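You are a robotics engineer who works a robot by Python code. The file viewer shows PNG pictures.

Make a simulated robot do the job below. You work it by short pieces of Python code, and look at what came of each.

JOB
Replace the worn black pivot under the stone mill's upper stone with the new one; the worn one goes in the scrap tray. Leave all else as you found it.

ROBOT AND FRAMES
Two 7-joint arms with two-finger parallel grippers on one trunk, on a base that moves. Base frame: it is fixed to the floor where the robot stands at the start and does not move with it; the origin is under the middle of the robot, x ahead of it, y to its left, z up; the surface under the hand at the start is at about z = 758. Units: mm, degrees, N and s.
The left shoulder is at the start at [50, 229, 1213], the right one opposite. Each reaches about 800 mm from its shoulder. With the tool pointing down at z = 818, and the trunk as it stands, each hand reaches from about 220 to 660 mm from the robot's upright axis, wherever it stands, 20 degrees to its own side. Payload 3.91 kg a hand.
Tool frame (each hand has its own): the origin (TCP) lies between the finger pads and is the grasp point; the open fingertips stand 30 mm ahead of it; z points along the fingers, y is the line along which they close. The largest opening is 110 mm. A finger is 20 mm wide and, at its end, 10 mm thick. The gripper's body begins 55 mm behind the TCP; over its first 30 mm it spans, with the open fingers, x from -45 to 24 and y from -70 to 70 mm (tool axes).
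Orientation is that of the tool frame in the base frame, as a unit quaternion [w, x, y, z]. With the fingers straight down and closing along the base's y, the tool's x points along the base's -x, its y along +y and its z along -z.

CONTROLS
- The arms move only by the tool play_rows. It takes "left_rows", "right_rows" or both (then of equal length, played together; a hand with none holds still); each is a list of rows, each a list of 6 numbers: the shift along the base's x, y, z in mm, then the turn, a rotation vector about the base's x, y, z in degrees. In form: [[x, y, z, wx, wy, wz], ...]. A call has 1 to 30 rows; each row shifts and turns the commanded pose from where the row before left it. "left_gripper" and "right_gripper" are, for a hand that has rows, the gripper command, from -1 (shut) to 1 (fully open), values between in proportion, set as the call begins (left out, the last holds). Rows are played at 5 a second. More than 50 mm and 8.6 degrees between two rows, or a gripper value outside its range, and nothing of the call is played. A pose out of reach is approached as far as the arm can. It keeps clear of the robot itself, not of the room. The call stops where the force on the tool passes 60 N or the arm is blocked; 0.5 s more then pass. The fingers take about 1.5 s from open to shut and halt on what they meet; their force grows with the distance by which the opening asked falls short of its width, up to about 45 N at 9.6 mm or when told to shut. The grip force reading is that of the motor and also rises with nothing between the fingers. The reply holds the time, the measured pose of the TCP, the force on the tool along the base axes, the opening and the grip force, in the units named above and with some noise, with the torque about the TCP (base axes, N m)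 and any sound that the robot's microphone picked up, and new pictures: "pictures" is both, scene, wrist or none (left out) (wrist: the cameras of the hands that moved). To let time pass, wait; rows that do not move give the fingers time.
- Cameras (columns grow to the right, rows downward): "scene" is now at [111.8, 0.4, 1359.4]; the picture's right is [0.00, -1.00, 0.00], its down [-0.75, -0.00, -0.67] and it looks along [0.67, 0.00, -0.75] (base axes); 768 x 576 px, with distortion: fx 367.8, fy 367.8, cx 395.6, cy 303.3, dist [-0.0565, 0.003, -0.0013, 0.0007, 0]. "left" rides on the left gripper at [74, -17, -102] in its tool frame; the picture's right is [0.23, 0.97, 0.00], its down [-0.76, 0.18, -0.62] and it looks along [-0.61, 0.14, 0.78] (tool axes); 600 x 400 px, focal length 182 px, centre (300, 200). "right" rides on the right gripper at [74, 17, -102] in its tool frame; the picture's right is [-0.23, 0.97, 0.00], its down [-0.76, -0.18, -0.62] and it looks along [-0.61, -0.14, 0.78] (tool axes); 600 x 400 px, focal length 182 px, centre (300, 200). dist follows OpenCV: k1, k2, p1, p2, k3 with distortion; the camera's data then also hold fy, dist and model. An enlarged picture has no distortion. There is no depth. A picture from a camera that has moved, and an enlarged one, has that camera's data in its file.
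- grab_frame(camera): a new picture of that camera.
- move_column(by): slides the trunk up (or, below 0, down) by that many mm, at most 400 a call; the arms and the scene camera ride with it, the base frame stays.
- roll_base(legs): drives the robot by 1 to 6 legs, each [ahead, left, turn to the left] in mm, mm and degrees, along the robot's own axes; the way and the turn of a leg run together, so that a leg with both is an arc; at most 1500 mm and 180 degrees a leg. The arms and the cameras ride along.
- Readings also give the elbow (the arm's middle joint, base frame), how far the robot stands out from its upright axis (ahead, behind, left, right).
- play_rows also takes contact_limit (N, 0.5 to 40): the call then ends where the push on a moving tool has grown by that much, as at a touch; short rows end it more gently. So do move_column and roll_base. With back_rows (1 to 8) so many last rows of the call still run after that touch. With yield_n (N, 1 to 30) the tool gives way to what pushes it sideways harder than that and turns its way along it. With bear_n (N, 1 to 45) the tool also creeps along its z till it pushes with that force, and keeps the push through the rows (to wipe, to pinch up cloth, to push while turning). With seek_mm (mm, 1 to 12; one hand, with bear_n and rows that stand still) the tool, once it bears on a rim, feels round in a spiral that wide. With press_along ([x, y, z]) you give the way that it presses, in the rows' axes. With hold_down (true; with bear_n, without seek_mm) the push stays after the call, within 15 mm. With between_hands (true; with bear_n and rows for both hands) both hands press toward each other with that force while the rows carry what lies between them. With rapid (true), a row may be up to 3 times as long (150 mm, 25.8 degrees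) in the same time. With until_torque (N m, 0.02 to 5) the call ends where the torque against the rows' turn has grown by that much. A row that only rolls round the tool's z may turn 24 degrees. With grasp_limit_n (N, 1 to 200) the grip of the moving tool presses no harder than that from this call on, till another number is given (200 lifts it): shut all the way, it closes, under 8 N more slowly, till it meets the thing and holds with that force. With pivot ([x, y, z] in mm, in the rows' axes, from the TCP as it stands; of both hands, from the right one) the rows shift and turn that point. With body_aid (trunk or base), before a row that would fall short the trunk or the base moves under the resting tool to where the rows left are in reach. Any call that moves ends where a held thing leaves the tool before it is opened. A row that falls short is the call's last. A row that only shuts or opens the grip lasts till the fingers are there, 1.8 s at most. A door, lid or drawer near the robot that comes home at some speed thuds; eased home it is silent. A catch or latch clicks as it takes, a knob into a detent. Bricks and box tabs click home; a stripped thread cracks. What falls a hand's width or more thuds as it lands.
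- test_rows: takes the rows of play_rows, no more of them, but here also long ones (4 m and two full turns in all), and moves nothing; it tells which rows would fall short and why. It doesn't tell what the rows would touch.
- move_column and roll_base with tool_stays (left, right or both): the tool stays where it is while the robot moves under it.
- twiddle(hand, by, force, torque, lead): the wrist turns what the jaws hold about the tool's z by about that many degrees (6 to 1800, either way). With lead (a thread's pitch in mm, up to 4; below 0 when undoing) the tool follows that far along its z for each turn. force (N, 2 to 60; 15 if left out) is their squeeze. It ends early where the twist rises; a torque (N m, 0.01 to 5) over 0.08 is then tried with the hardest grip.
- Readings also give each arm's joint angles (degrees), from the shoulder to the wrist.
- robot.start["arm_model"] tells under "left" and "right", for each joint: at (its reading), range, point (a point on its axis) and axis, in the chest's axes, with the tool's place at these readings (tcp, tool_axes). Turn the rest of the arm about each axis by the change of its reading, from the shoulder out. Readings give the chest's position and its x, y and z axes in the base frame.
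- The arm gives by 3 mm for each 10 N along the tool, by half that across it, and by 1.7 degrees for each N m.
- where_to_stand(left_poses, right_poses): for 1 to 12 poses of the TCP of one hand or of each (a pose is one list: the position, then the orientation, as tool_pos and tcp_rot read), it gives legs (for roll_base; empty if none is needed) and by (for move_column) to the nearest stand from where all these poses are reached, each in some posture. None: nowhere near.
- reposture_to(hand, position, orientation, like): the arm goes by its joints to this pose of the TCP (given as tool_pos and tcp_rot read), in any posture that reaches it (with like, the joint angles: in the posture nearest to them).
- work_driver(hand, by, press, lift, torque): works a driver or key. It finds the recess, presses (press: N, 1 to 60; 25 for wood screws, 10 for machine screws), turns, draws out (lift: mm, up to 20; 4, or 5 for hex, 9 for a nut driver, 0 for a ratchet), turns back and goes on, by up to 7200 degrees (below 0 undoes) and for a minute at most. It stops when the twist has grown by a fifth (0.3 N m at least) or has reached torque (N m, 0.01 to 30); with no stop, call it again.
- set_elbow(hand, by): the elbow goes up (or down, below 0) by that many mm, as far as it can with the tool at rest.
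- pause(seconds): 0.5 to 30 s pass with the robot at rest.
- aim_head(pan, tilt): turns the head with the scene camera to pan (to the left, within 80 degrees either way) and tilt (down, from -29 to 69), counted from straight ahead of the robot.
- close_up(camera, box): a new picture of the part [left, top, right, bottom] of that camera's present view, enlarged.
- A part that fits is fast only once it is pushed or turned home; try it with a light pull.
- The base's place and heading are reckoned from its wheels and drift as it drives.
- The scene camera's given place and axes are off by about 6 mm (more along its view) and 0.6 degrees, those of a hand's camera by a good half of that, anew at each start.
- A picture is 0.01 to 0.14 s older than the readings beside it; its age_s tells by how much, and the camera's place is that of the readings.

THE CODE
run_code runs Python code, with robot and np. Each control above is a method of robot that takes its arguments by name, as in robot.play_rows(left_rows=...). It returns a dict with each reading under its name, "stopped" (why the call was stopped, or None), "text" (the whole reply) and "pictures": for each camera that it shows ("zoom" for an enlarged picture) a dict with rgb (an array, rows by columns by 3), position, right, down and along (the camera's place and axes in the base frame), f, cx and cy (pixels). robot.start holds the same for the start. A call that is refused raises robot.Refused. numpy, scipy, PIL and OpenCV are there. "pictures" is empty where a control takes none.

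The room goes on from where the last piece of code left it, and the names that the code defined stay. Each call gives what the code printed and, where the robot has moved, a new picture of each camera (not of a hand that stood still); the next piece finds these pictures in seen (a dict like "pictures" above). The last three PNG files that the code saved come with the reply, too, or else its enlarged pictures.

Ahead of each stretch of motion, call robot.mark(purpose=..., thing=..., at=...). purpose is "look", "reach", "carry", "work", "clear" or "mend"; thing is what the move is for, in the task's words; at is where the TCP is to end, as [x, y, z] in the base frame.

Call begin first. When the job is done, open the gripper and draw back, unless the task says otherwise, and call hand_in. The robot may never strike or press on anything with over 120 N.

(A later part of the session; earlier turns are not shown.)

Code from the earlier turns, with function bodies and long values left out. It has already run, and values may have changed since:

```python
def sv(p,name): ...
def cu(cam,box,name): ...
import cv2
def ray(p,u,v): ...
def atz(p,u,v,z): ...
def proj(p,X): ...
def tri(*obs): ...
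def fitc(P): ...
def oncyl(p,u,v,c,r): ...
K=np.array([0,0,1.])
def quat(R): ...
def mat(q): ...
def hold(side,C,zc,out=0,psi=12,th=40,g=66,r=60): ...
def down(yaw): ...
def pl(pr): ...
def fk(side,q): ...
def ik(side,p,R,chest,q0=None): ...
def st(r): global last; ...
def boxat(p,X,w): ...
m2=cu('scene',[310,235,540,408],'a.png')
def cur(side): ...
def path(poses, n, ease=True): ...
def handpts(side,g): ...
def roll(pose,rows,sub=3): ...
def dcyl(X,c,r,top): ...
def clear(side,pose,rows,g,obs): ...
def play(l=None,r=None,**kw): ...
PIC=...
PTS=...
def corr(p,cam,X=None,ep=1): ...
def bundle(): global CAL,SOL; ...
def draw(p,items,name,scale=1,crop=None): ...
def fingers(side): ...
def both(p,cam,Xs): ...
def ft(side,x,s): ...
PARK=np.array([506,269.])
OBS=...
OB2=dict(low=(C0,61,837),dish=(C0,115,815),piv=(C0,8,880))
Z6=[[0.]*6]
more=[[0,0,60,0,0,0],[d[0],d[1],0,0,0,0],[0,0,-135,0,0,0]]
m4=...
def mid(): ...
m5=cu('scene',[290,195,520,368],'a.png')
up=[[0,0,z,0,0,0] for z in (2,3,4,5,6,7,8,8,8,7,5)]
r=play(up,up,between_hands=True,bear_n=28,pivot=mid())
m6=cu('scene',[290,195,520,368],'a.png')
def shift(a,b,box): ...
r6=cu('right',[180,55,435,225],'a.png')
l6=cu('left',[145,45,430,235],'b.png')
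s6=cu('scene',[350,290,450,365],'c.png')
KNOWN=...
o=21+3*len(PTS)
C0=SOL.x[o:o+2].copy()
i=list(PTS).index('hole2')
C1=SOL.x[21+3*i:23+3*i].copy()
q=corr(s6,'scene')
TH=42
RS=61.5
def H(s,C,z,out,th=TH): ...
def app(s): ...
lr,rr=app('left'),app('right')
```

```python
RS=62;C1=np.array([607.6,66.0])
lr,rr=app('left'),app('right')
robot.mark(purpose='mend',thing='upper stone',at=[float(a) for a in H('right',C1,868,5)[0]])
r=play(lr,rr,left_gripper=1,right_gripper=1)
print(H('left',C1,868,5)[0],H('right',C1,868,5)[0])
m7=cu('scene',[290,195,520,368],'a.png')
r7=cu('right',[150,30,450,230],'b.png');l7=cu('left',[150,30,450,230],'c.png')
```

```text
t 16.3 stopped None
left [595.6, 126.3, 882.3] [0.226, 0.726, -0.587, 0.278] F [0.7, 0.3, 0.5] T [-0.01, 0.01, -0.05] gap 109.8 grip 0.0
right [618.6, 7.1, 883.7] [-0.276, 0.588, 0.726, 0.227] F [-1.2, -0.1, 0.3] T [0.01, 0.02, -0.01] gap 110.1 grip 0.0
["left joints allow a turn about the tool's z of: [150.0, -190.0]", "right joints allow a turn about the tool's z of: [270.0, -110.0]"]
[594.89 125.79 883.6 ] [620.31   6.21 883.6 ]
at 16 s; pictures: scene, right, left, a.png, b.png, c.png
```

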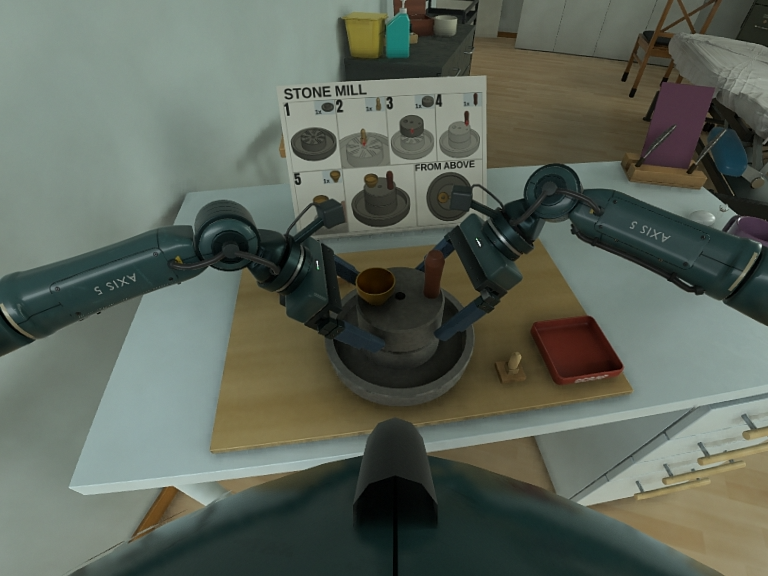

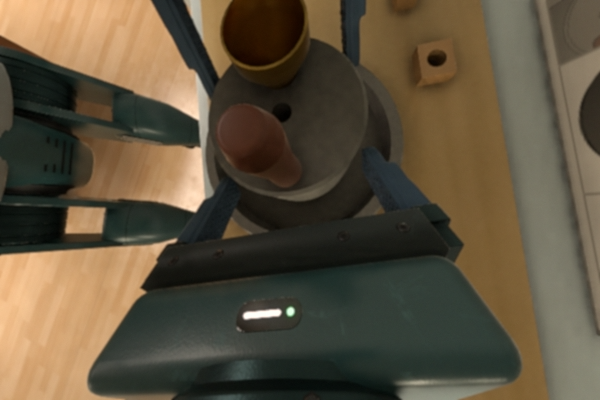

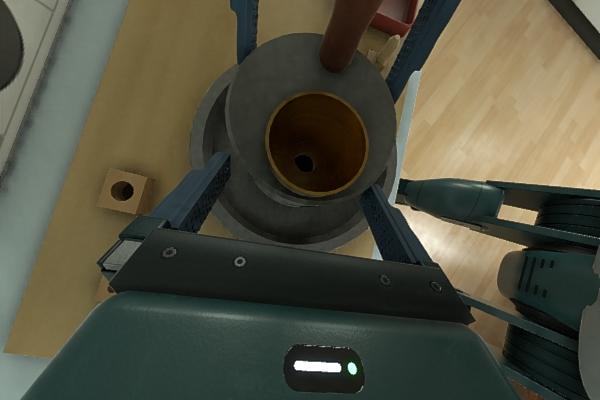

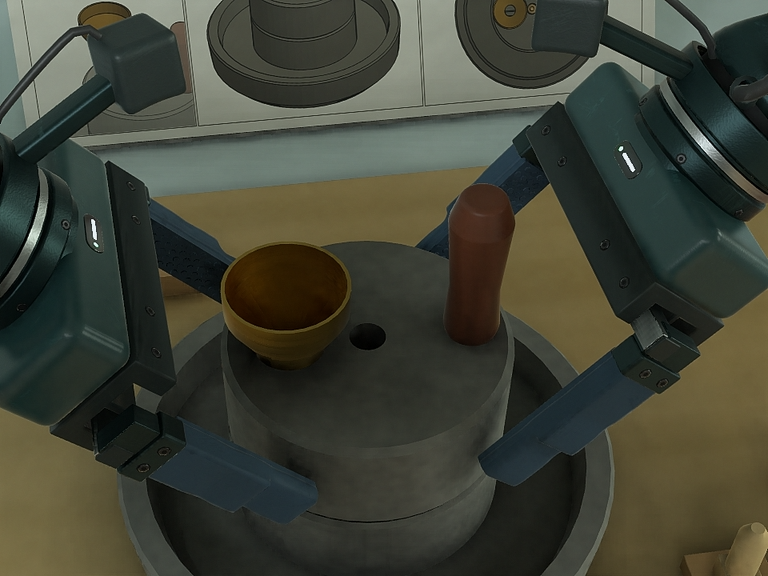

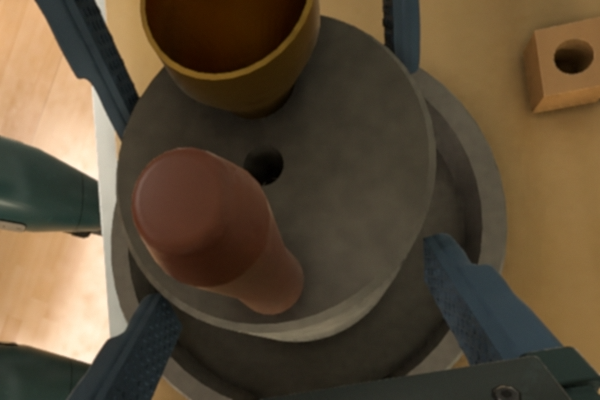

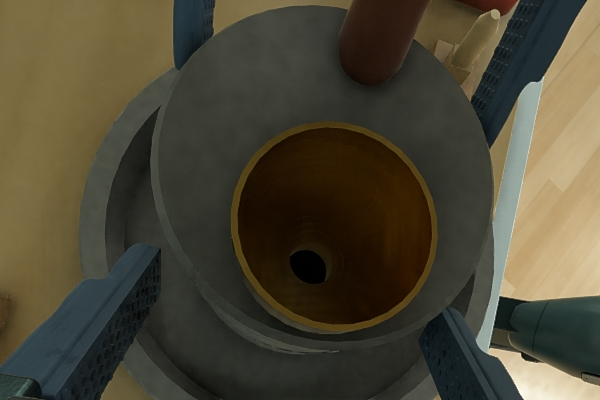

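```python
PRE={s:cur(s) for s in ('left','right')}
def mid():
    a,b=cur('left')[0],cur('right')[0];m=(a+b)/2;m[2]-=20;return [float(x) for x in m-b]
robot.mark(purpose='reach',thing='upper stone',at=[618,14,884])
r=play([[-0.5,0,1.2,0,0,0]]+Z6*8,[[1.2,0,0,0,0,0]]+Z6*8,between_hands=True,bear_n=30,pivot=mid())
m8=cu('scene',[290,195,520,368],'a.png')
def tips(s):
    p,R=cur(s);g=last[s+'_finger_gap'];return np.array([p+R@np.array([10,k*g/2,30]) for k in (1,-1)])
def ctr():
    T=np.r_[tips('left'),tips('right')];c=fitc(T);return np.r_[c[0],T[:,2].mean()],c[1]
def net(): return np.array(last['left_wrist_force'])+np.array(last['right_wrist_force'])
print(tips('left'),tips('right'),ctr(),net())
```

```text
t 18.3 stopped None
left [597.0, 120.0, 885.3] [0.219, 0.729, -0.591, 0.266] F [-8.1, 28.0, 4.1] T [0.42, 0.12, -0.34] gap 109.9 grip 0.8
right [618.7, 13.8, 883.8] [-0.267, 0.589, 0.731, 0.218] F [0.8, -26.8, 1.5] T [-0.45, -0.04, 0.41] gap 110.2 grip 0.3
["left joints allow a turn about the tool's z of: [150.0, -190.0]", "right joints allow a turn about the tool's z of: [270.0, -110.0]"]
[[548.68  82.25 869.17]
 [656.25 104.79 868.63]] [[666.91  51.88 867.63]
 [559.2   28.61 867.17]] (array([607.71,  66.71, 868.15]), np.float64(61.363387076185695)) [-7.3  1.2  5.6]
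at 18 s; pictures: scene, right, left, a.png
```

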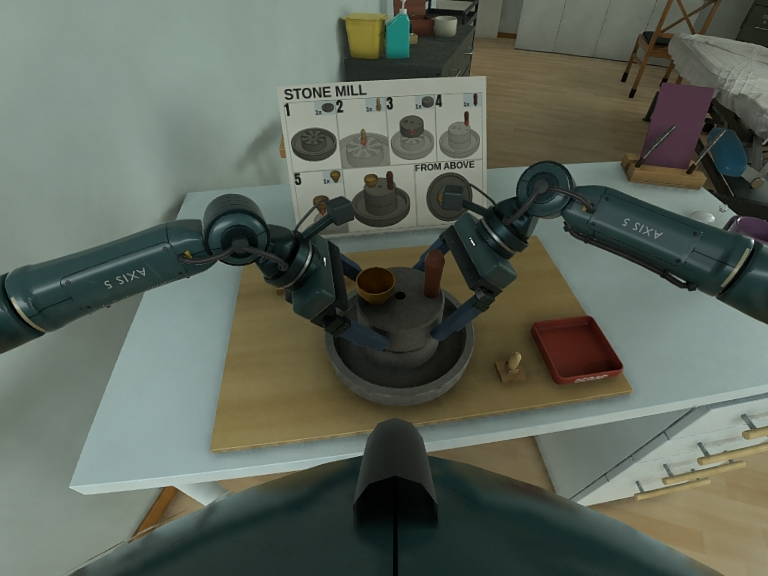

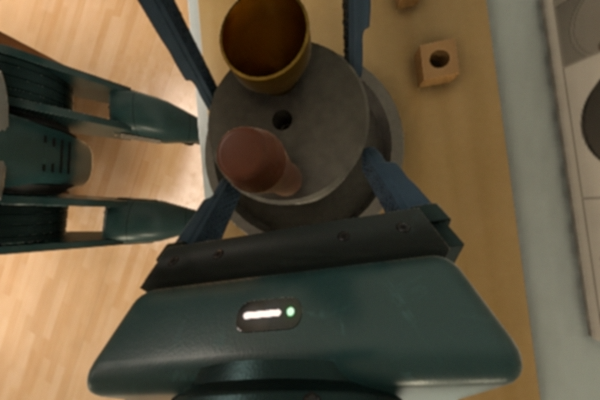

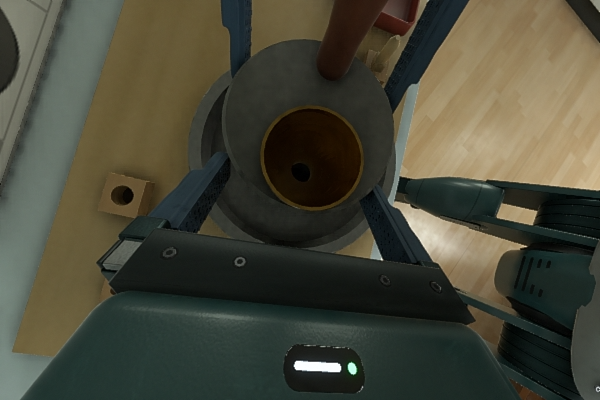

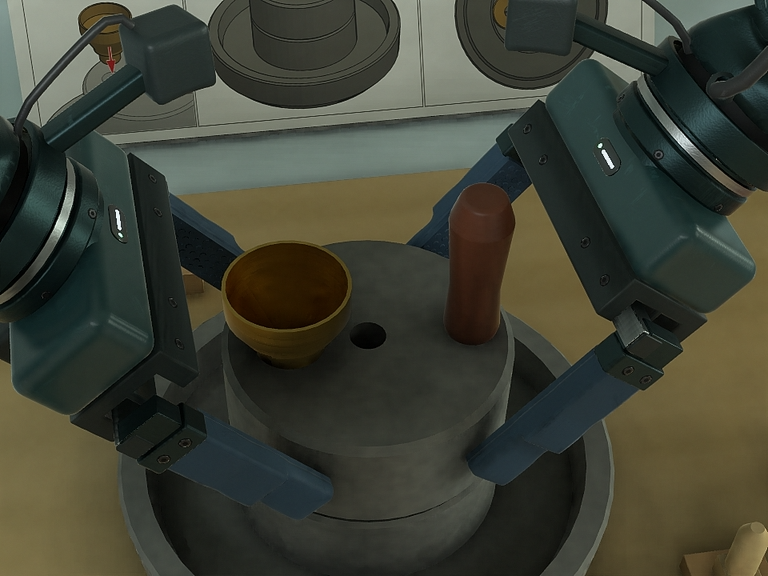

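```python
SQ={s:cur(s) for s in ('left','right')};CSQ=ctr()[0]
up=[[-0.8,0,0,0,0,0]]+Z6*3+[[0,0,3,0,0,0]]*3
robot.mark(purpose='carry',thing='upper stone',at=[618,14,892])
r=play(up,up,between_hands=True,bear_n=30,pivot=mid(),left_gripper=0.85,right_gripper=0.85)
m9=cu('scene',[290,195,520,368],'a.png')
print(ctr(),net(),shift(m8,m9,(355,320,395,360)))
```

```text
t 20.4 stopped None
left [597.9, 117.9, 886.7] [0.217, 0.733, -0.59, 0.259] F [-6.6, 28.7, -8.1] T [0.61, 0.33, -0.22] gap 110.0 grip 34.9
right [619.6, 12.8, 886.9] [-0.265, 0.592, 0.732, 0.209] F [3.2, -28.3, -9.5] T [-0.71, -0.16, 0.32] gap 109.7 grip 35.8
["left joints allow a turn about the tool's z of: [150.0, -190.0]", "right joints allow a turn about the tool's z of: [270.0, -110.0]"]
(array([608.49,  65.44, 870.  ]), np.float64(61.14274303443048)) [ -3.4   0.4 -17.6] [ 1.17 -5.23  0.99]
at 20 s; pictures: scene, a.png
```

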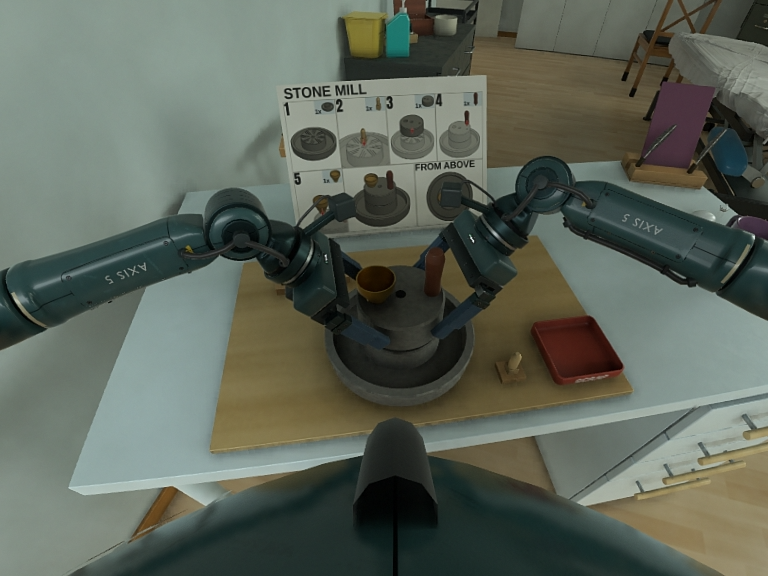

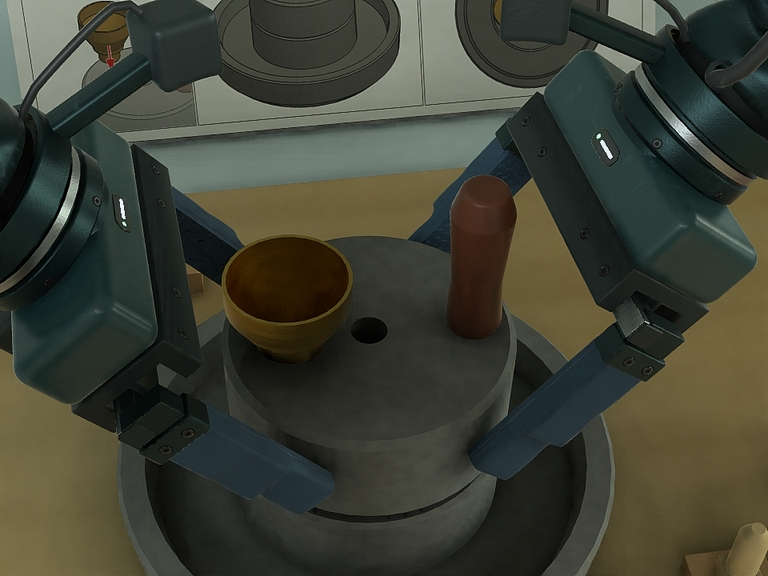

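```python
def grab(cam,box): return robot.close_up(camera=cam,box=box)['pictures']['zoom']
r9=grab('right',[150,30,450,230]);l9=grab('left',[150,30,450,230])
up=[[0,0,z,0,0,0] for z in (3,5,7,8,8,8,8,6,4)];up[0][0]=-1.2;up[1][0]=-0.5
robot.mark(purpose='carry',thing='upper stone',at=[618,13,944])
r=play(up,up,between_hands=True,bear_n=30,pivot=mid())
m10=cu('scene',[290,195,520,368],'a.png')
r10=cu('right',[150,30,450,230],'b.png');l10=grab('left',[150,30,450,230])
print(ctr(),net(),shift(r9,r10,(240,155,300,205)),shift(l9,l10,(270,255,330,310)))
sv(r9,'c.png')
```

```text
t 22.6 stopped None
left [595.8, 118.8, 946.0] [0.217, 0.732, -0.591, 0.261] F [-5.1, 30.3, -5.8] T [0.67, 0.28, -0.27] gap 110.0 grip 35.6
right [619.3, 13.0, 946.9] [-0.264, 0.591, 0.732, 0.21] F [5.3, -30.5, -8.8] T [-0.75, -0.26, 0.39] gap 109.6 grip 34.9
["left joints allow a turn about the tool's z of: [160.0, -180.0]", "right joints allow a turn about the tool's z of: [270.0, -120.0]"]
(array([607.27,  66.01, 929.69]), np.float64(61.34551214531188)) [  0.2  -0.2 -14.6] [ 0.11 -0.07  0.98] [ 12.   -12.     0.22]
at 23 s; pictures: scene, right, left, a.png, b.png, c.png
```

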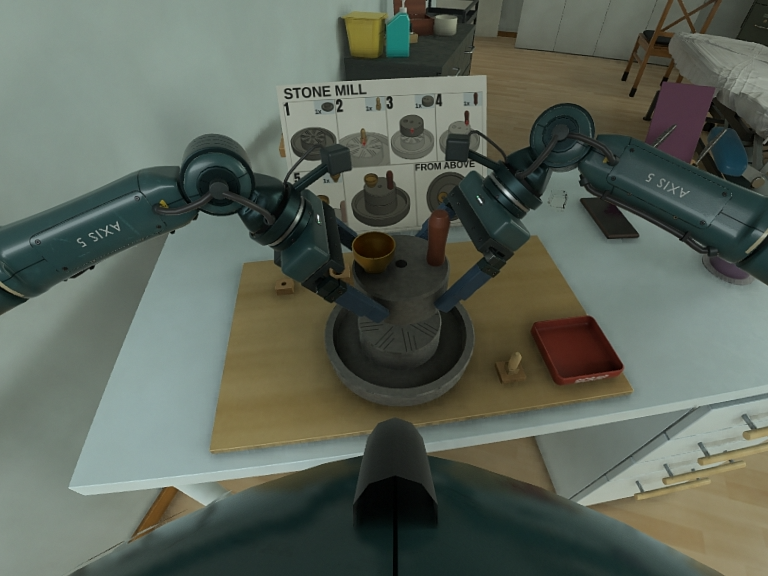

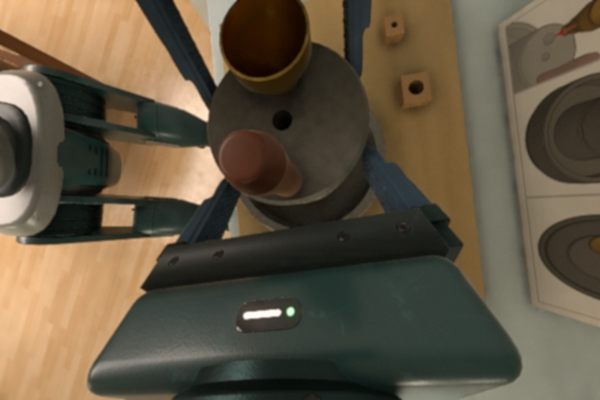

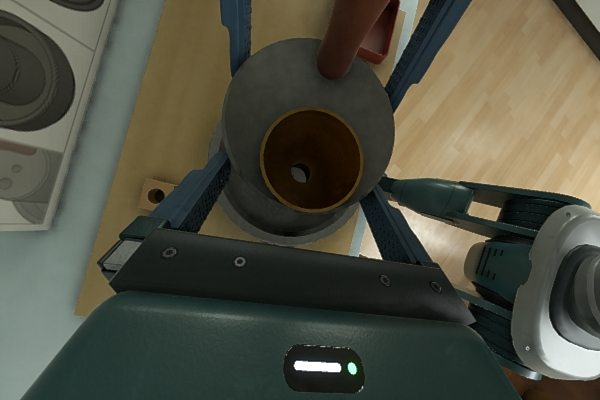

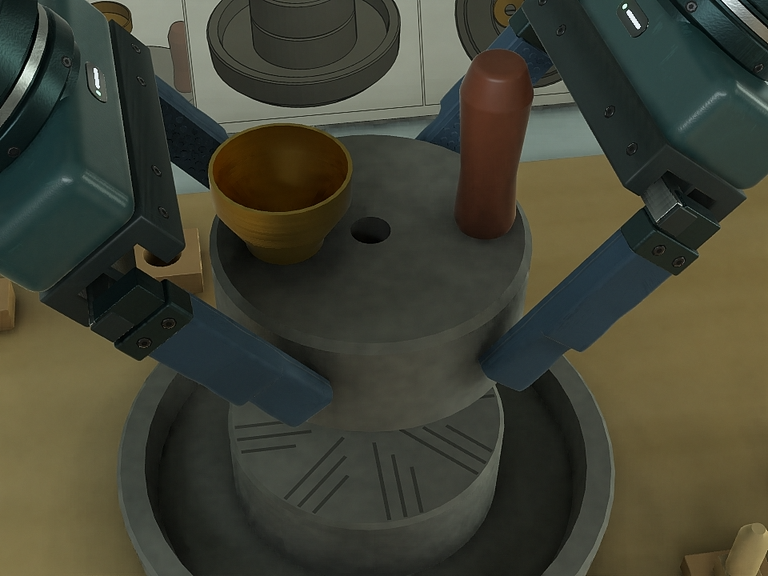

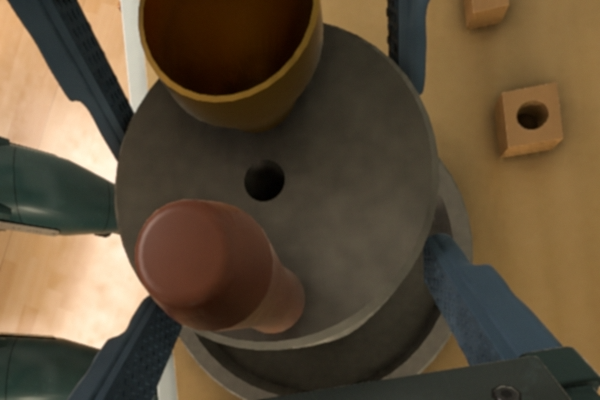

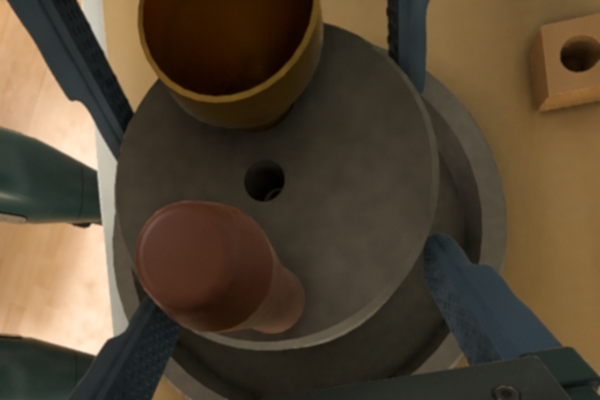

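```python
UP={s:cur(s) for s in ('left','right')};CUP=ctr()[0]
I3=np.eye(3)
def tpath(pts,n): return path([(np.array(p,float),I3) for p in pts],n)
def stoneclear(c,rows):
    a=np.linspace(0,2*np.pi,60);P=np.concatenate([np.c_[k*np.cos(a),k*np.sin(a),-31+0*a] for k in (0,10,20,30,40,50,62)])
    return {n:round(float(min(dcyl(P+p,*o) for p,R in roll((c,I3),rows))),1) for n,o in OB2.items()}
PARK=np.array([504,270.])
rows=tpath([CUP,[540,200,936],[*PARK,935],[*PARK,900],[*PARK,809]],20)
print(np.abs(np.array(rows)).max(0),stoneclear(CUP,rows),clear('right',cur('right'),rows,110,OB2))
robot.mark(purpose='carry',thing='upper stone',at=[516,217,815])
r=play(rows,rows,between_hands=True,bear_n=30,pivot=mid())
print(ctr(),net())
m11=cu('scene',[160,240,480,480],'a.png');r11=cu('right',[150,30,450,230],'b.png');print(shift(r9,r11,(240,155,300,205)))
```

```text
[10.31 20.4  13.15  0.    0.    0.  ] {'low': 61.9, 'dish': 50.3, 'piv': 18.9} {'low': 26.1, 'dish': 24.7, 'piv': 38.8}
t 27.0 stopped None
left [492.6, 329.2, 826.9] [0.216, 0.733, -0.587, 0.266] F [-5.6, 29.2, -4.6] T [0.58, 0.19, 0.03] gap 104.8 grip 13.5
right [515.3, 214.0, 820.8] [-0.26, 0.595, 0.73, 0.212] F [4.9, -28.3, -9.4] T [-0.71, -0.19, 0.1] gap 104.8 grip 13.1
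["left joints allow a turn about the tool's z of: [110.0, -230.0]", "right joints allow a turn about the tool's z of: [200.0, -140.0]"]
(array([504.39, 271.58, 807.13]), np.float64(61.33162047114835)) [ -0.7   0.9 -14. ]
[-1.3  -6.14  0.97]
at 27 s; pictures: scene, right, left, a.png, b.png
```

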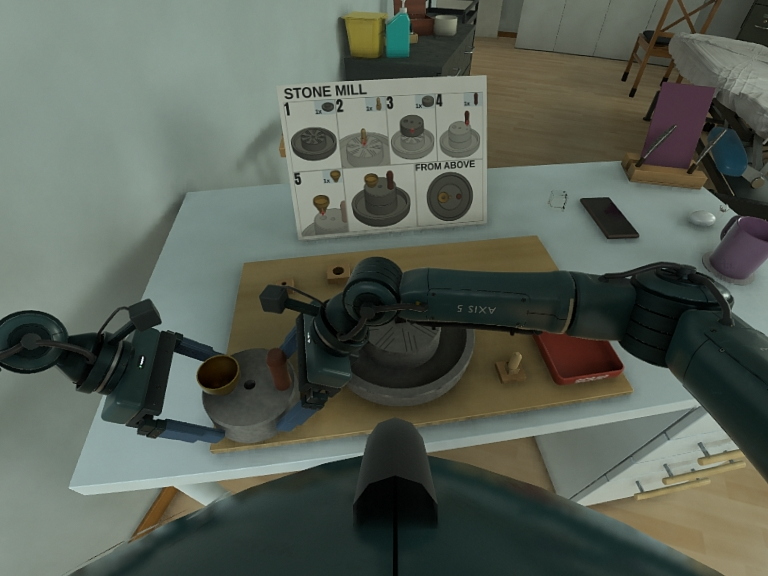

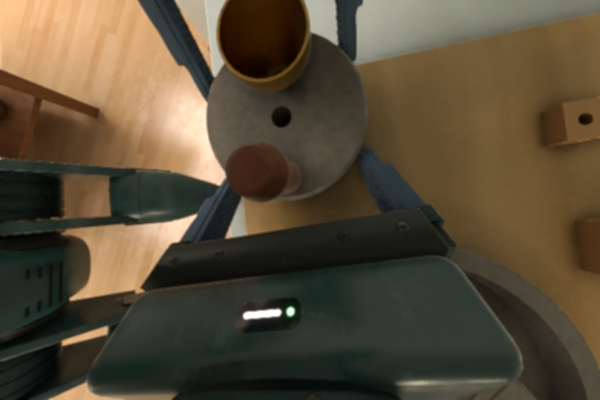

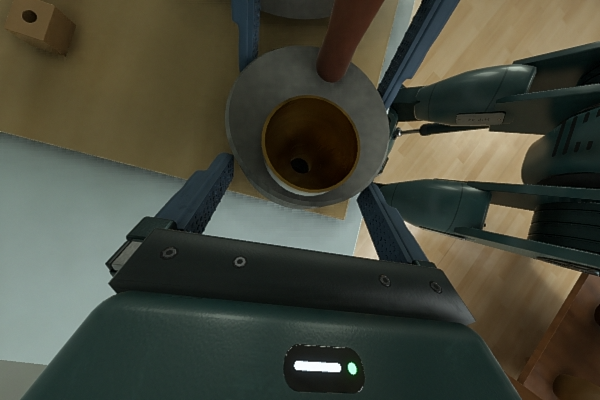

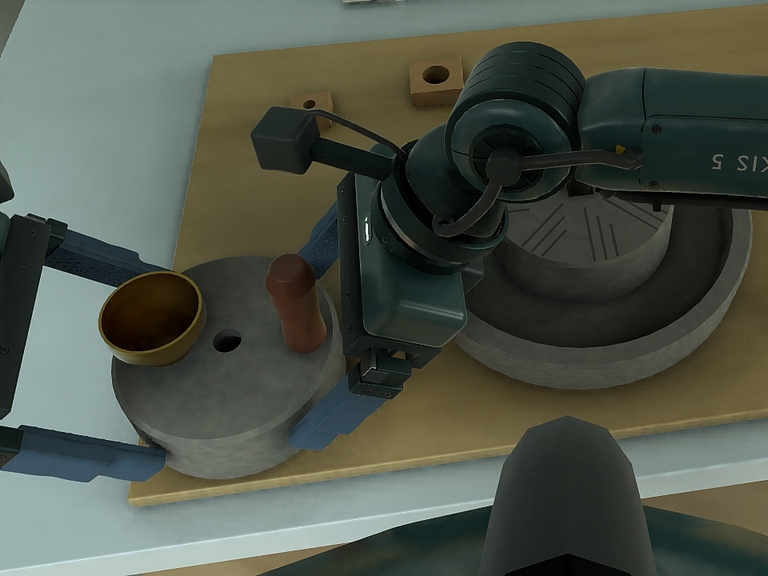

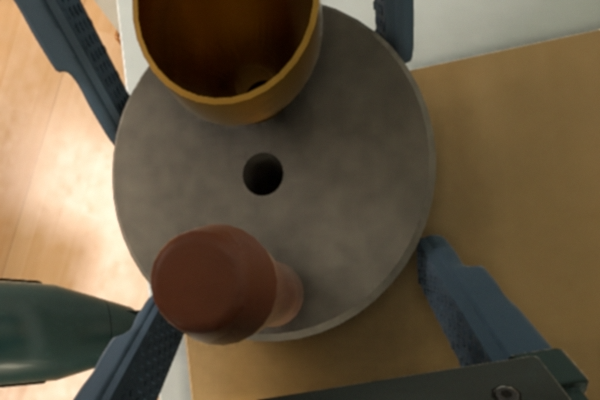

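```python
print(tips('left'),tips('right'))
dz=tips('left')[:,2].mean()-tips('right')[:,2].mean()
n=7
lr=[[1/n,-1.5/n,-12.5/n-(dz/2/3 if i<3 else 0),0,0,0] for i in range(n)]
rr=[[1/n,-1.5/n,-12.5/n+(dz/2/3 if i<3 else 0),0,0,0] for i in range(n)]
robot.mark(purpose='carry',thing='upper stone',at=[516,213,813])
r=play(lr,rr,between_hands=True,bear_n=30,pivot=mid())
print(tips('left'),tips('right'),ctr(),net())
m12=cu('scene',[160,310,380,475],'a.png')
```

```text
[[447.23 291.49 810.62]
 [549.53 314.23 810.16]] [[561.24 250.73 803.88]
 [458.59 229.6  803.87]]
t 28.7 stopped None
left [492.3, 327.4, 818.7] [0.218, 0.732, -0.586, 0.272] F [-9.5, 33.1, 12.8] T [0.15, 0.17, 0.05] gap 105.9 grip 18.0
right [517.7, 213.1, 817.9] [-0.267, 0.592, 0.729, 0.217] F [5.4, -30.2, 1.8] T [-0.51, 0.1, 0.2] gap 104.9 grip 14.7
["left joints allow a turn about the tool's z of: [110.0, -230.0]", "right joints allow a turn about the tool's z of: [210.0, -140.0]"]
[[446.57 289.31 802.54]
 [549.9  312.47 802.5 ]] [[563.5  250.3  801.47]
 [460.83 228.78 801.45]] (array([505.32, 270.67, 801.99]), np.float64(61.375388630107246)) [-4.1  2.9 14.6]
at 29 s; pictures: scene, left, a.png
```

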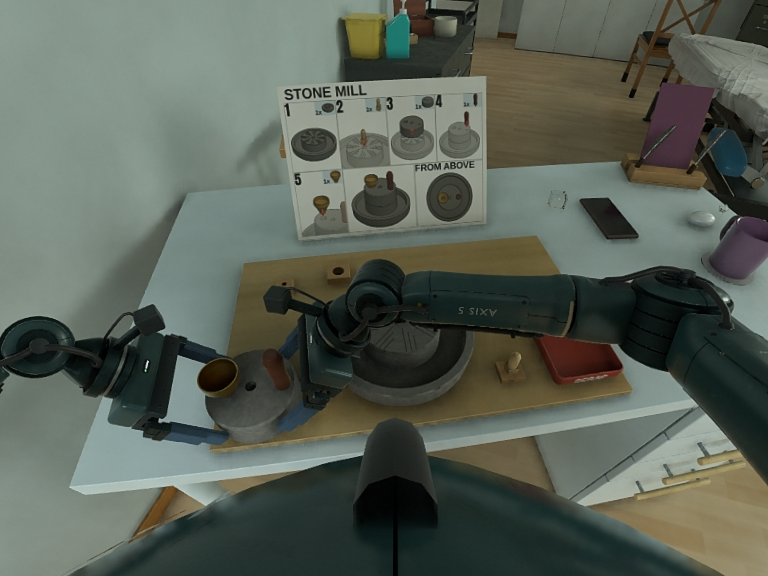

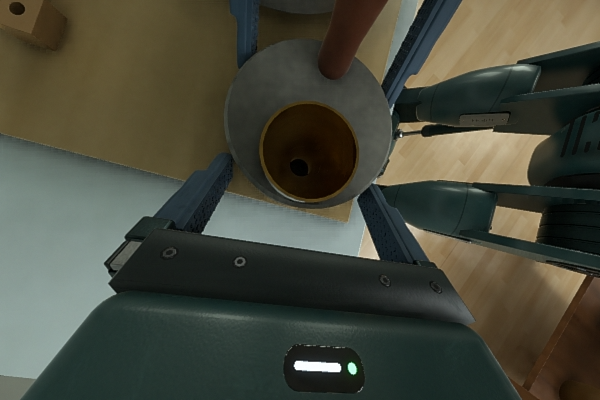

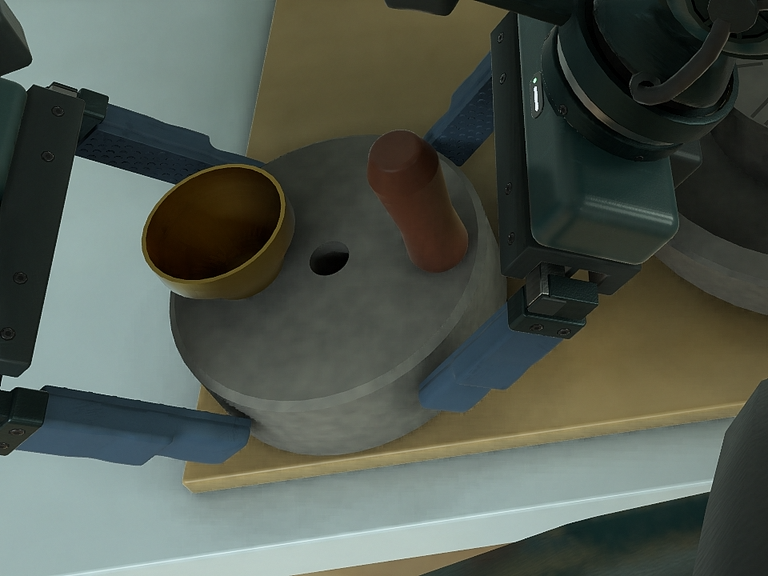

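```python
CP=ctr()[0];PK={s:cur(s) for s in ('left','right')}
E=np.array([-np.sin(np.radians(12)),np.cos(np.radians(12)),0]);T_=np.array([E[1],-E[0],0])
def row(v,w=(0,0,0)): return [float(a) for a in np.r_[v,w]]
robot.mark(purpose='clear',thing='upper stone',at=[518,210,818])
r=play([row(E*3+K*0.9)]*3,[row(-E*2.7+K*0.5)]*3,left_gripper=1,right_gripper=1)
print(tips('left'),tips('right'),ctr(),net())
OB3=dict(OB2,stone=(CP[:2],62,821),handle=(CP[:2]+[5.7,-44.5],13,894),funnel=(CP[:2]+[-6,33],28,860))
p0,R0_=cur('right')
rr=path([(p0,R0_),(p0-R0_[:,2]*70+[0,0,15],None),(np.array([570,120,940.]),None),(np.array([*C0,928.]),down(-80))],11)
print(clear('right',cur('right'),rr,110,OB3),clear('right',roll(cur('right'),rr[:3])[-1],rr[3:],40,OB3));print(np.array(rr))
```

```text
t 29.6 stopped None
left [494.0, 323.8, 817.8] [0.222, 0.728, -0.585, 0.28] F [0.9, 3.4, 2.9] T [-0.04, 0.03, 0.13] gap 110.2 grip 0.0
right [517.5, 217.1, 819.8] [-0.275, 0.591, 0.725, 0.222] F [3.9, 0.3, -3.9] T [-0.11, 0.05, -0.09] gap 110.1 grip 0.5
["left joints allow a turn about the tool's z of: [110.0, -230.0]", "right joints allow a turn about the tool's z of: [220.0, -140.0]"]
[[446.24 285.05 801.9 ]
 [553.81 308.95 802.38]] [[565.82 255.02 803.74]
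 [458.   232.7  804.08]] (array([506.15, 270.52, 803.02]), np.float64(61.436227895018256)) [ 4.8  3.7 -1. ]
{'low': 20.3, 'dish': 20.8, 'piv': 32.1, 'stone': -0.1, 'handle': 17.5, 'funnel': 56.2} {'low': 44.0, 'dish': 29.7, 'piv': 20.1, 'stone': 28.2, 'handle': 13.9, 'funnel': 76.3}
[[  1.95  -7.82  11.41  -2.32  -0.45  -0.09]
 [  3.61 -10.79  14.9   -3.14  -0.62  -0.12]
 [  5.67 -13.27  16.9   -3.78  -0.74  -0.15]
 [  7.85 -15.22  17.31  -4.24  -0.83  -0.16]
 [  9.8  -16.56  16.17  -4.52  -0.89  -0.17]
 [ 11.19 -17.23  13.67  -4.61  -0.9   -0.18]
 [ 11.79 -17.19  10.21  -4.52  -0.89  -0.17]
 [ 11.53 -16.37   6.35  -4.24  -0.83  -0.16]
 [ 10.42 -14.77   2.73  -3.78  -0.74  -0.15]
 [  8.61 -12.37  -0.02  -3.14  -0.62  -0.12]
 [  6.26  -9.17  -1.43  -2.32  -0.45  -0.09]]
at 30 s; pictures: scene, right, left
```

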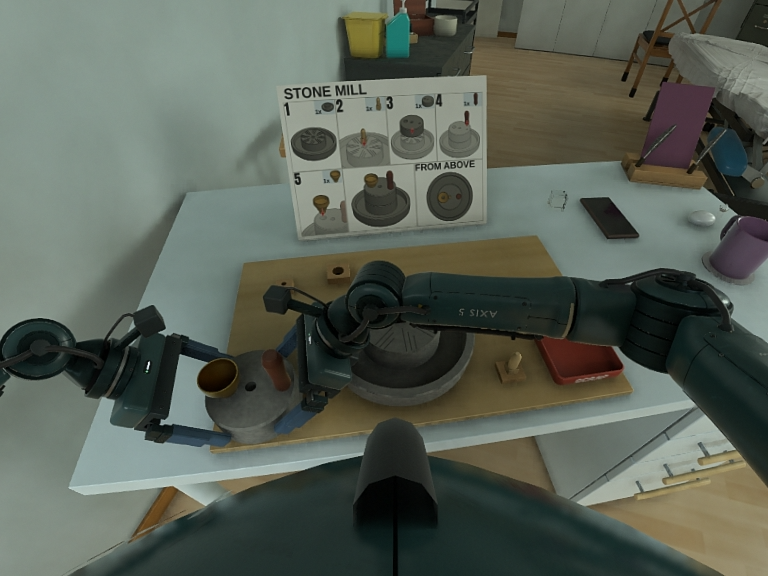

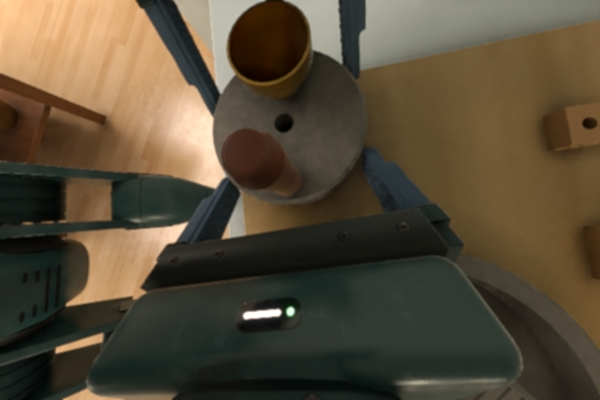

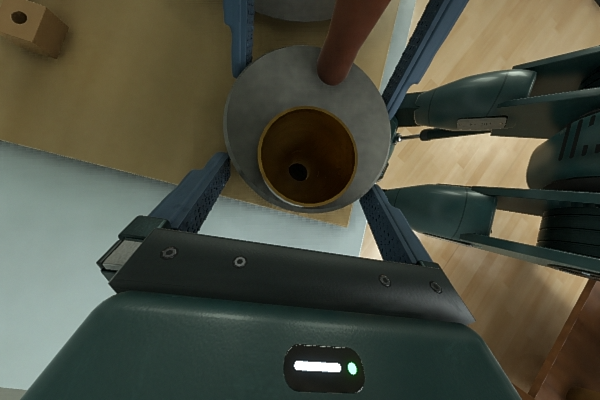

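```python
lr=[row(E*4),row(E*4)]+Z6*9
robot.mark(purpose='reach',thing='worn black pivot',at=[float(C0[0]),float(C0[1]),928])
r=play(lr,rr)
m13=cu('scene',[350,290,450,365],'a.png');r13=cu('right',[240,130,360,210],'b.png')
print(proj(corr(seen['right'],'right'),[[*C0,837],[*C0,873]]))
```

```text
t 32.8 stopped None
left [490.8, 329.8, 816.1] [0.225, 0.726, -0.587, 0.279] F [0.7, -0.7, -0.7] T [-0.03, -0.03, 0.0] gap 110.1 grip 0.1
right [602.4, 66.9, 929.7] [-0.007, 0.639, 0.769, 0.003] F [-0.2, 0.0, 0.7] T [0.01, 0.0, -0.01] gap 110.0 grip 0.0
["left joints allow a turn about the tool's z of: [100.0, -230.0]", "right joints allow a turn about the tool's z of: [200.0, -140.0]"]
[[440.5  475.21]
 [506.08 630.32]]
at 33 s; pictures: scene, right, left, a.png, b.png
```

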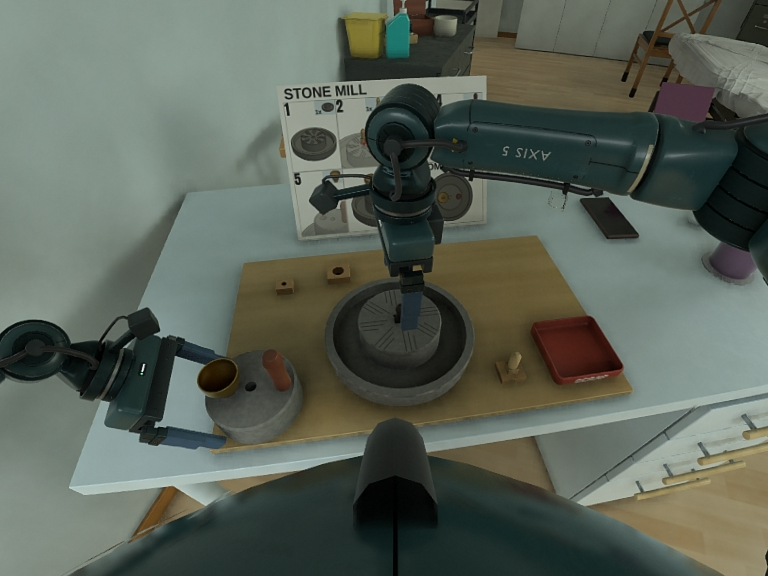

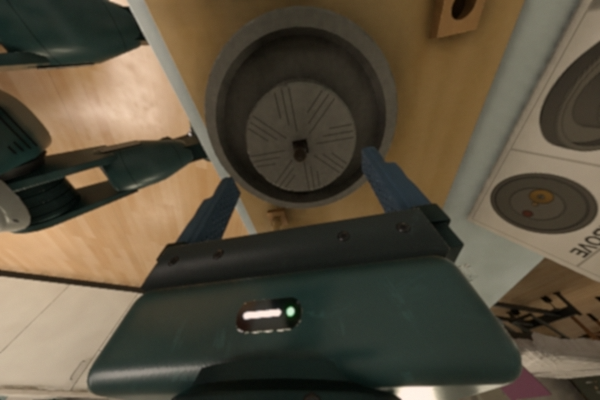

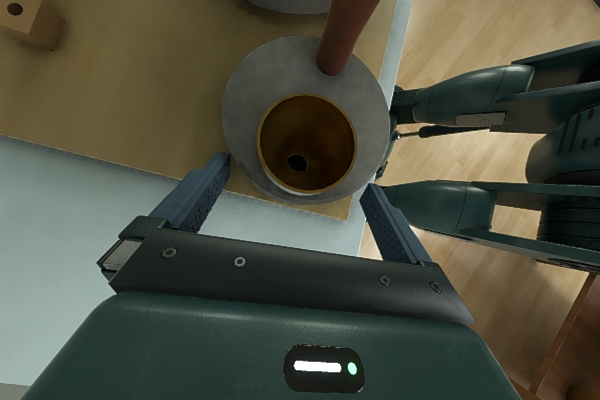

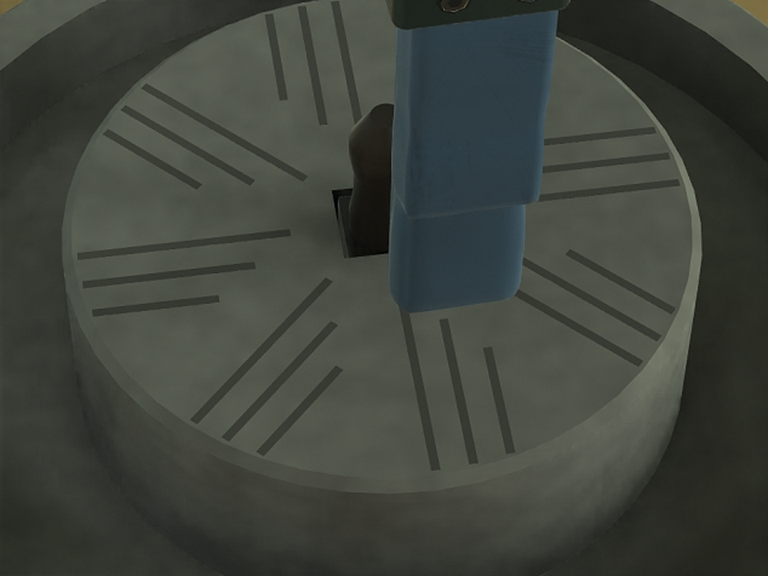

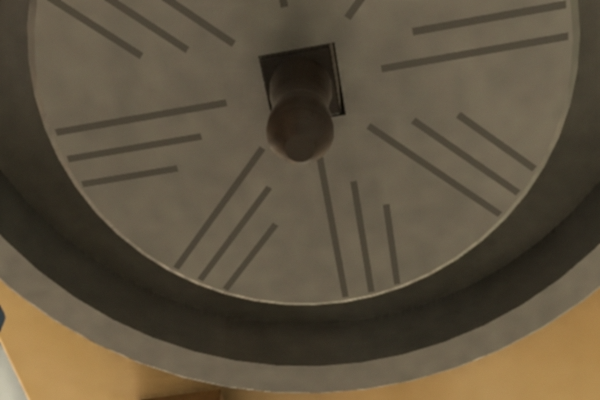

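```python
PIC.update(m13=(m13,'scene',1),r13=(r13,'right',1))
G=[((435,469),(57,131)),((444,319),(201,136)),((511,453),(82,184)),((290,232),(284,7)),((340,369),(141,55)),((655,130),(397,284)),((679,183),(344,297)),((323,124),(413,31)),((640,363),(177,266)),((332,190),(335,42)),((345,258),(259,56))]
for i,(a,b) in enumerate(G): PTS['g%d'%i]=[('m13',*a),('r13',*b)]
bundle()
qs,qr=corr(m13,'scene'),corr(r13,'right')
ZL=np.mean([tri((qs,*a),(qr,*b))[0][2] for a,b in G]);print('ZL',ZL)
cs=[atz(qr,*b,ZL) for b in [(335,42),(259,56),(345,114)]];print(cs,'ctr',(cs[1]+cs[2])/2,np.linalg.norm(cs[0]-cs[1]),np.linalg.norm(cs[0]-cs[2]))
def ang(a,b): d=b-a;return np.degrees(np.arctan2(d[1],d[0]))
print(ang(cs[1],cs[0]),ang(cs[2],cs[0]),ang(atz(qr,57,131,ZL),atz(qr,568,37,ZL)),ang(atz(qs,679,183,ZL),atz(qs,78,256,ZL)),ang(atz(qs,290,232,ZL),atz(qs,78,256,ZL)),ang(atz(qr,57,131,ZL),atz(qr,226,103,ZL)))
print('tip',tri((qs,386,114),(qr,301,147)))
q=corr(m2,'scene')
n13=cu('scene',[485,343,545,388],'a.png')
r13b=cu('right',[270,128,330,168],'b.png');draw(r13b,[],'b.png',2)
```

```text
ht zr [ 3.26 -0.33]
FL S2 [0.72 2.85]
FR zr2 [-0.26  2.75]
known r3f [ 3.66 -0.93]
known r3f [ 0.12 -1.64]
known r3f [-1.97  2.04]
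known l3f [ 9.08 -0.19]
known l3f [0.89 0.52]
known l3f [-0.61  1.99]
known m3 [0.04 3.  ]
known m3 [-0.53  3.04]
known m3 [-1.   0.3]
known m3 [ 0.28 -0.03]
known m6 [ 1.29 -0.41]
known m6 [ 2.73 -0.15]
known m6 [-0.94  0.97]
known m6 [-1.18  1.35]
top r,z 58.59301186704379 887.8581024136496 rms 0.6655343419489385
dish r,z 101.38144612623921 815.0686837499899 rms 0.576689821860252
centre [606.19  66.36]
b1 [766.44 181.89 784.57]
hole [605.86  65.64 887.52]
ht [611.69  21.52 959.49]
tip [ 555.6  -103.53  821.93]
b2 [731.48 278.21 784.2 ]
hc [537.18 -87.7  777.8 ]
FL [432.84 323.18 765.05]
FR [ 524.15 -288.93  766.81]
hole2 [607.99  65.42 886.49]
ht2 [613.64  20.67 957.68]
g0 [549.57  55.84 837.06]
g1 [583.4   53.71 837.36]
g2 [553.02  41.99 837.23]
g3 [604.24  82.99 837.73]
g4 [571.89  73.24 837.02]
g5 [630.85  10.76 837.61]
g6 [616.92   7.01 837.64]
g7 [632.15  77.   837.72]
g8 [573.48  17.43 836.89]
g9 [615.13  75.02 837.45]
g10 [598.2   72.35 837.28]
[[ 6.57  1.27 -5.25 -0.09 -0.28 -0.11]
 [-0.42 -5.41  3.04  0.11 -0.06 -0.61]
 [ 3.86  1.7  -5.44 -0.04  0.25 -0.47]] [ 0.55 -0.77  0.02]
sd [0.42 0.37 0.46 1.29 0.4  1.06]
ZL 837.3464739507191
[array([615.17,  74.89, 837.35]), array([598.23,  72.27, 837.35]), array([617.33,  58.1 , 837.35])] ctr [607.78  65.19 837.35] 17.137701084572722 16.92429060229787
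8.76417864115492 97.33898479772519 9.03737405686662 99.16563106852438 98.56326695724842 8.022882160059043
tip (array([607.52,  64.87, 868.5 ]), [0.1, 0.1])
at 33 s; pictures: a.png, b.png
```

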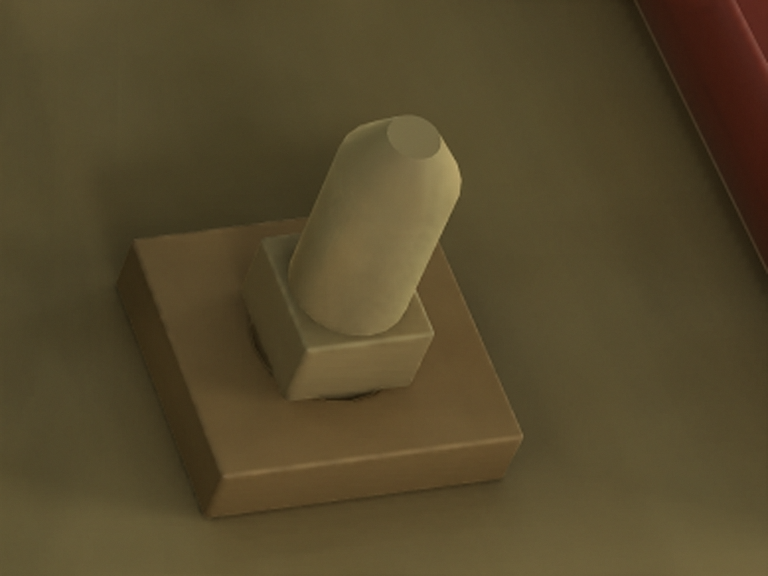

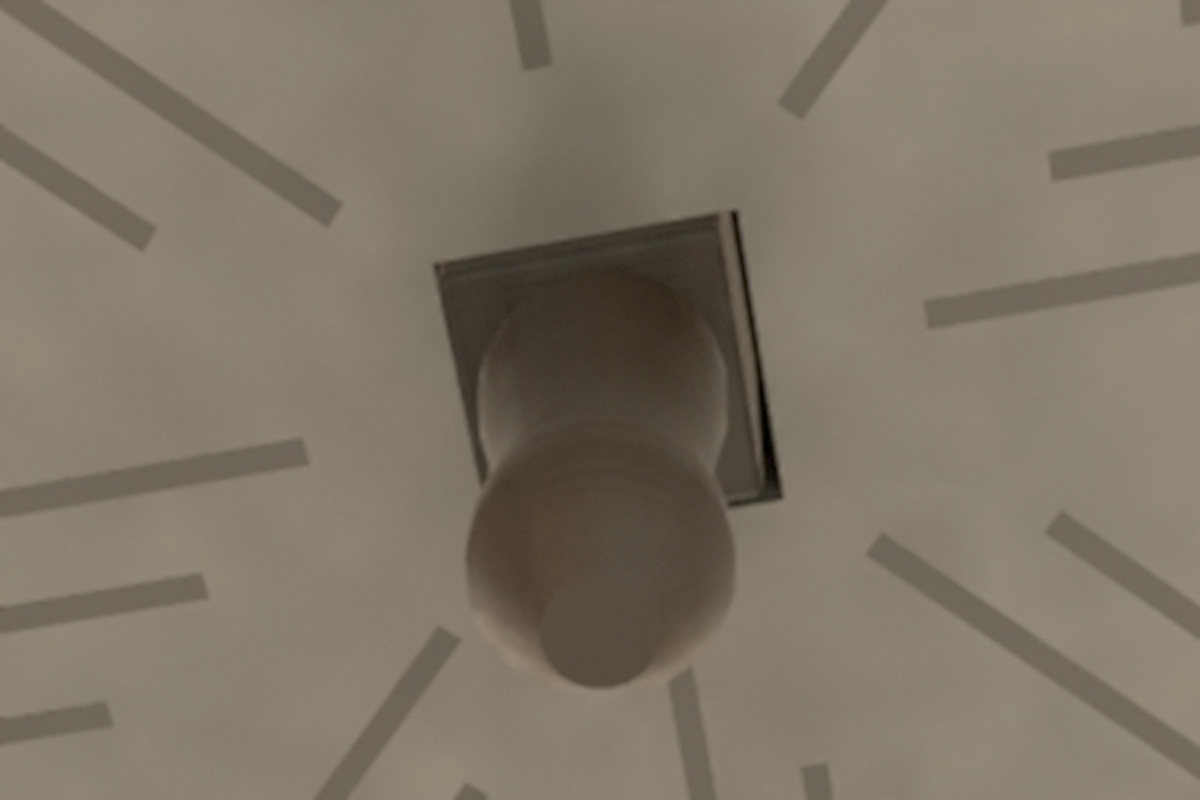

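```python
SOCK=np.array([607.8,65.2]);YAW=8.6
rr=path([cur('right'),(np.array([607.5,65,895.]),None),(np.array([607.5,65,871.5]),down(YAW-90))],6)
robot.mark(purpose='reach',thing='worn black pivot',at=[607.5,65,871.5])
r=play(None,rr,right_gripper=-0.4)
m14=cu('scene',[350,280,450,355],'a.png');r14=cu('right',[240,130,360,210],'b.png')
q=corr(r14,'right');draw(r14,[(q,X,(0,255,0)) for X in fingers('right')]+[(q,np.array([cs[1],cs[0],cs[2]]),(255,0,0))],'b.png',2)
```

```text
t 35.0 stopped None
left [490.8, 329.7, 816.1] [0.225, 0.726, -0.587, 0.279] F [0.0, -0.1, 0.2] T [0.03, 0.02, -0.01] gap 110.1 grip 0.1
right [608.3, 64.6, 870.3] [0.005, 0.652, 0.758, 0.001] F [0.7, -1.3, -0.2] T [-0.01, 0.03, 0.0] gap 33.7 grip 0.1
["right joints allow a turn about the tool's z of: [210.0, -140.0]"]
at 35 s; pictures: scene, right, a.png, b.png
```

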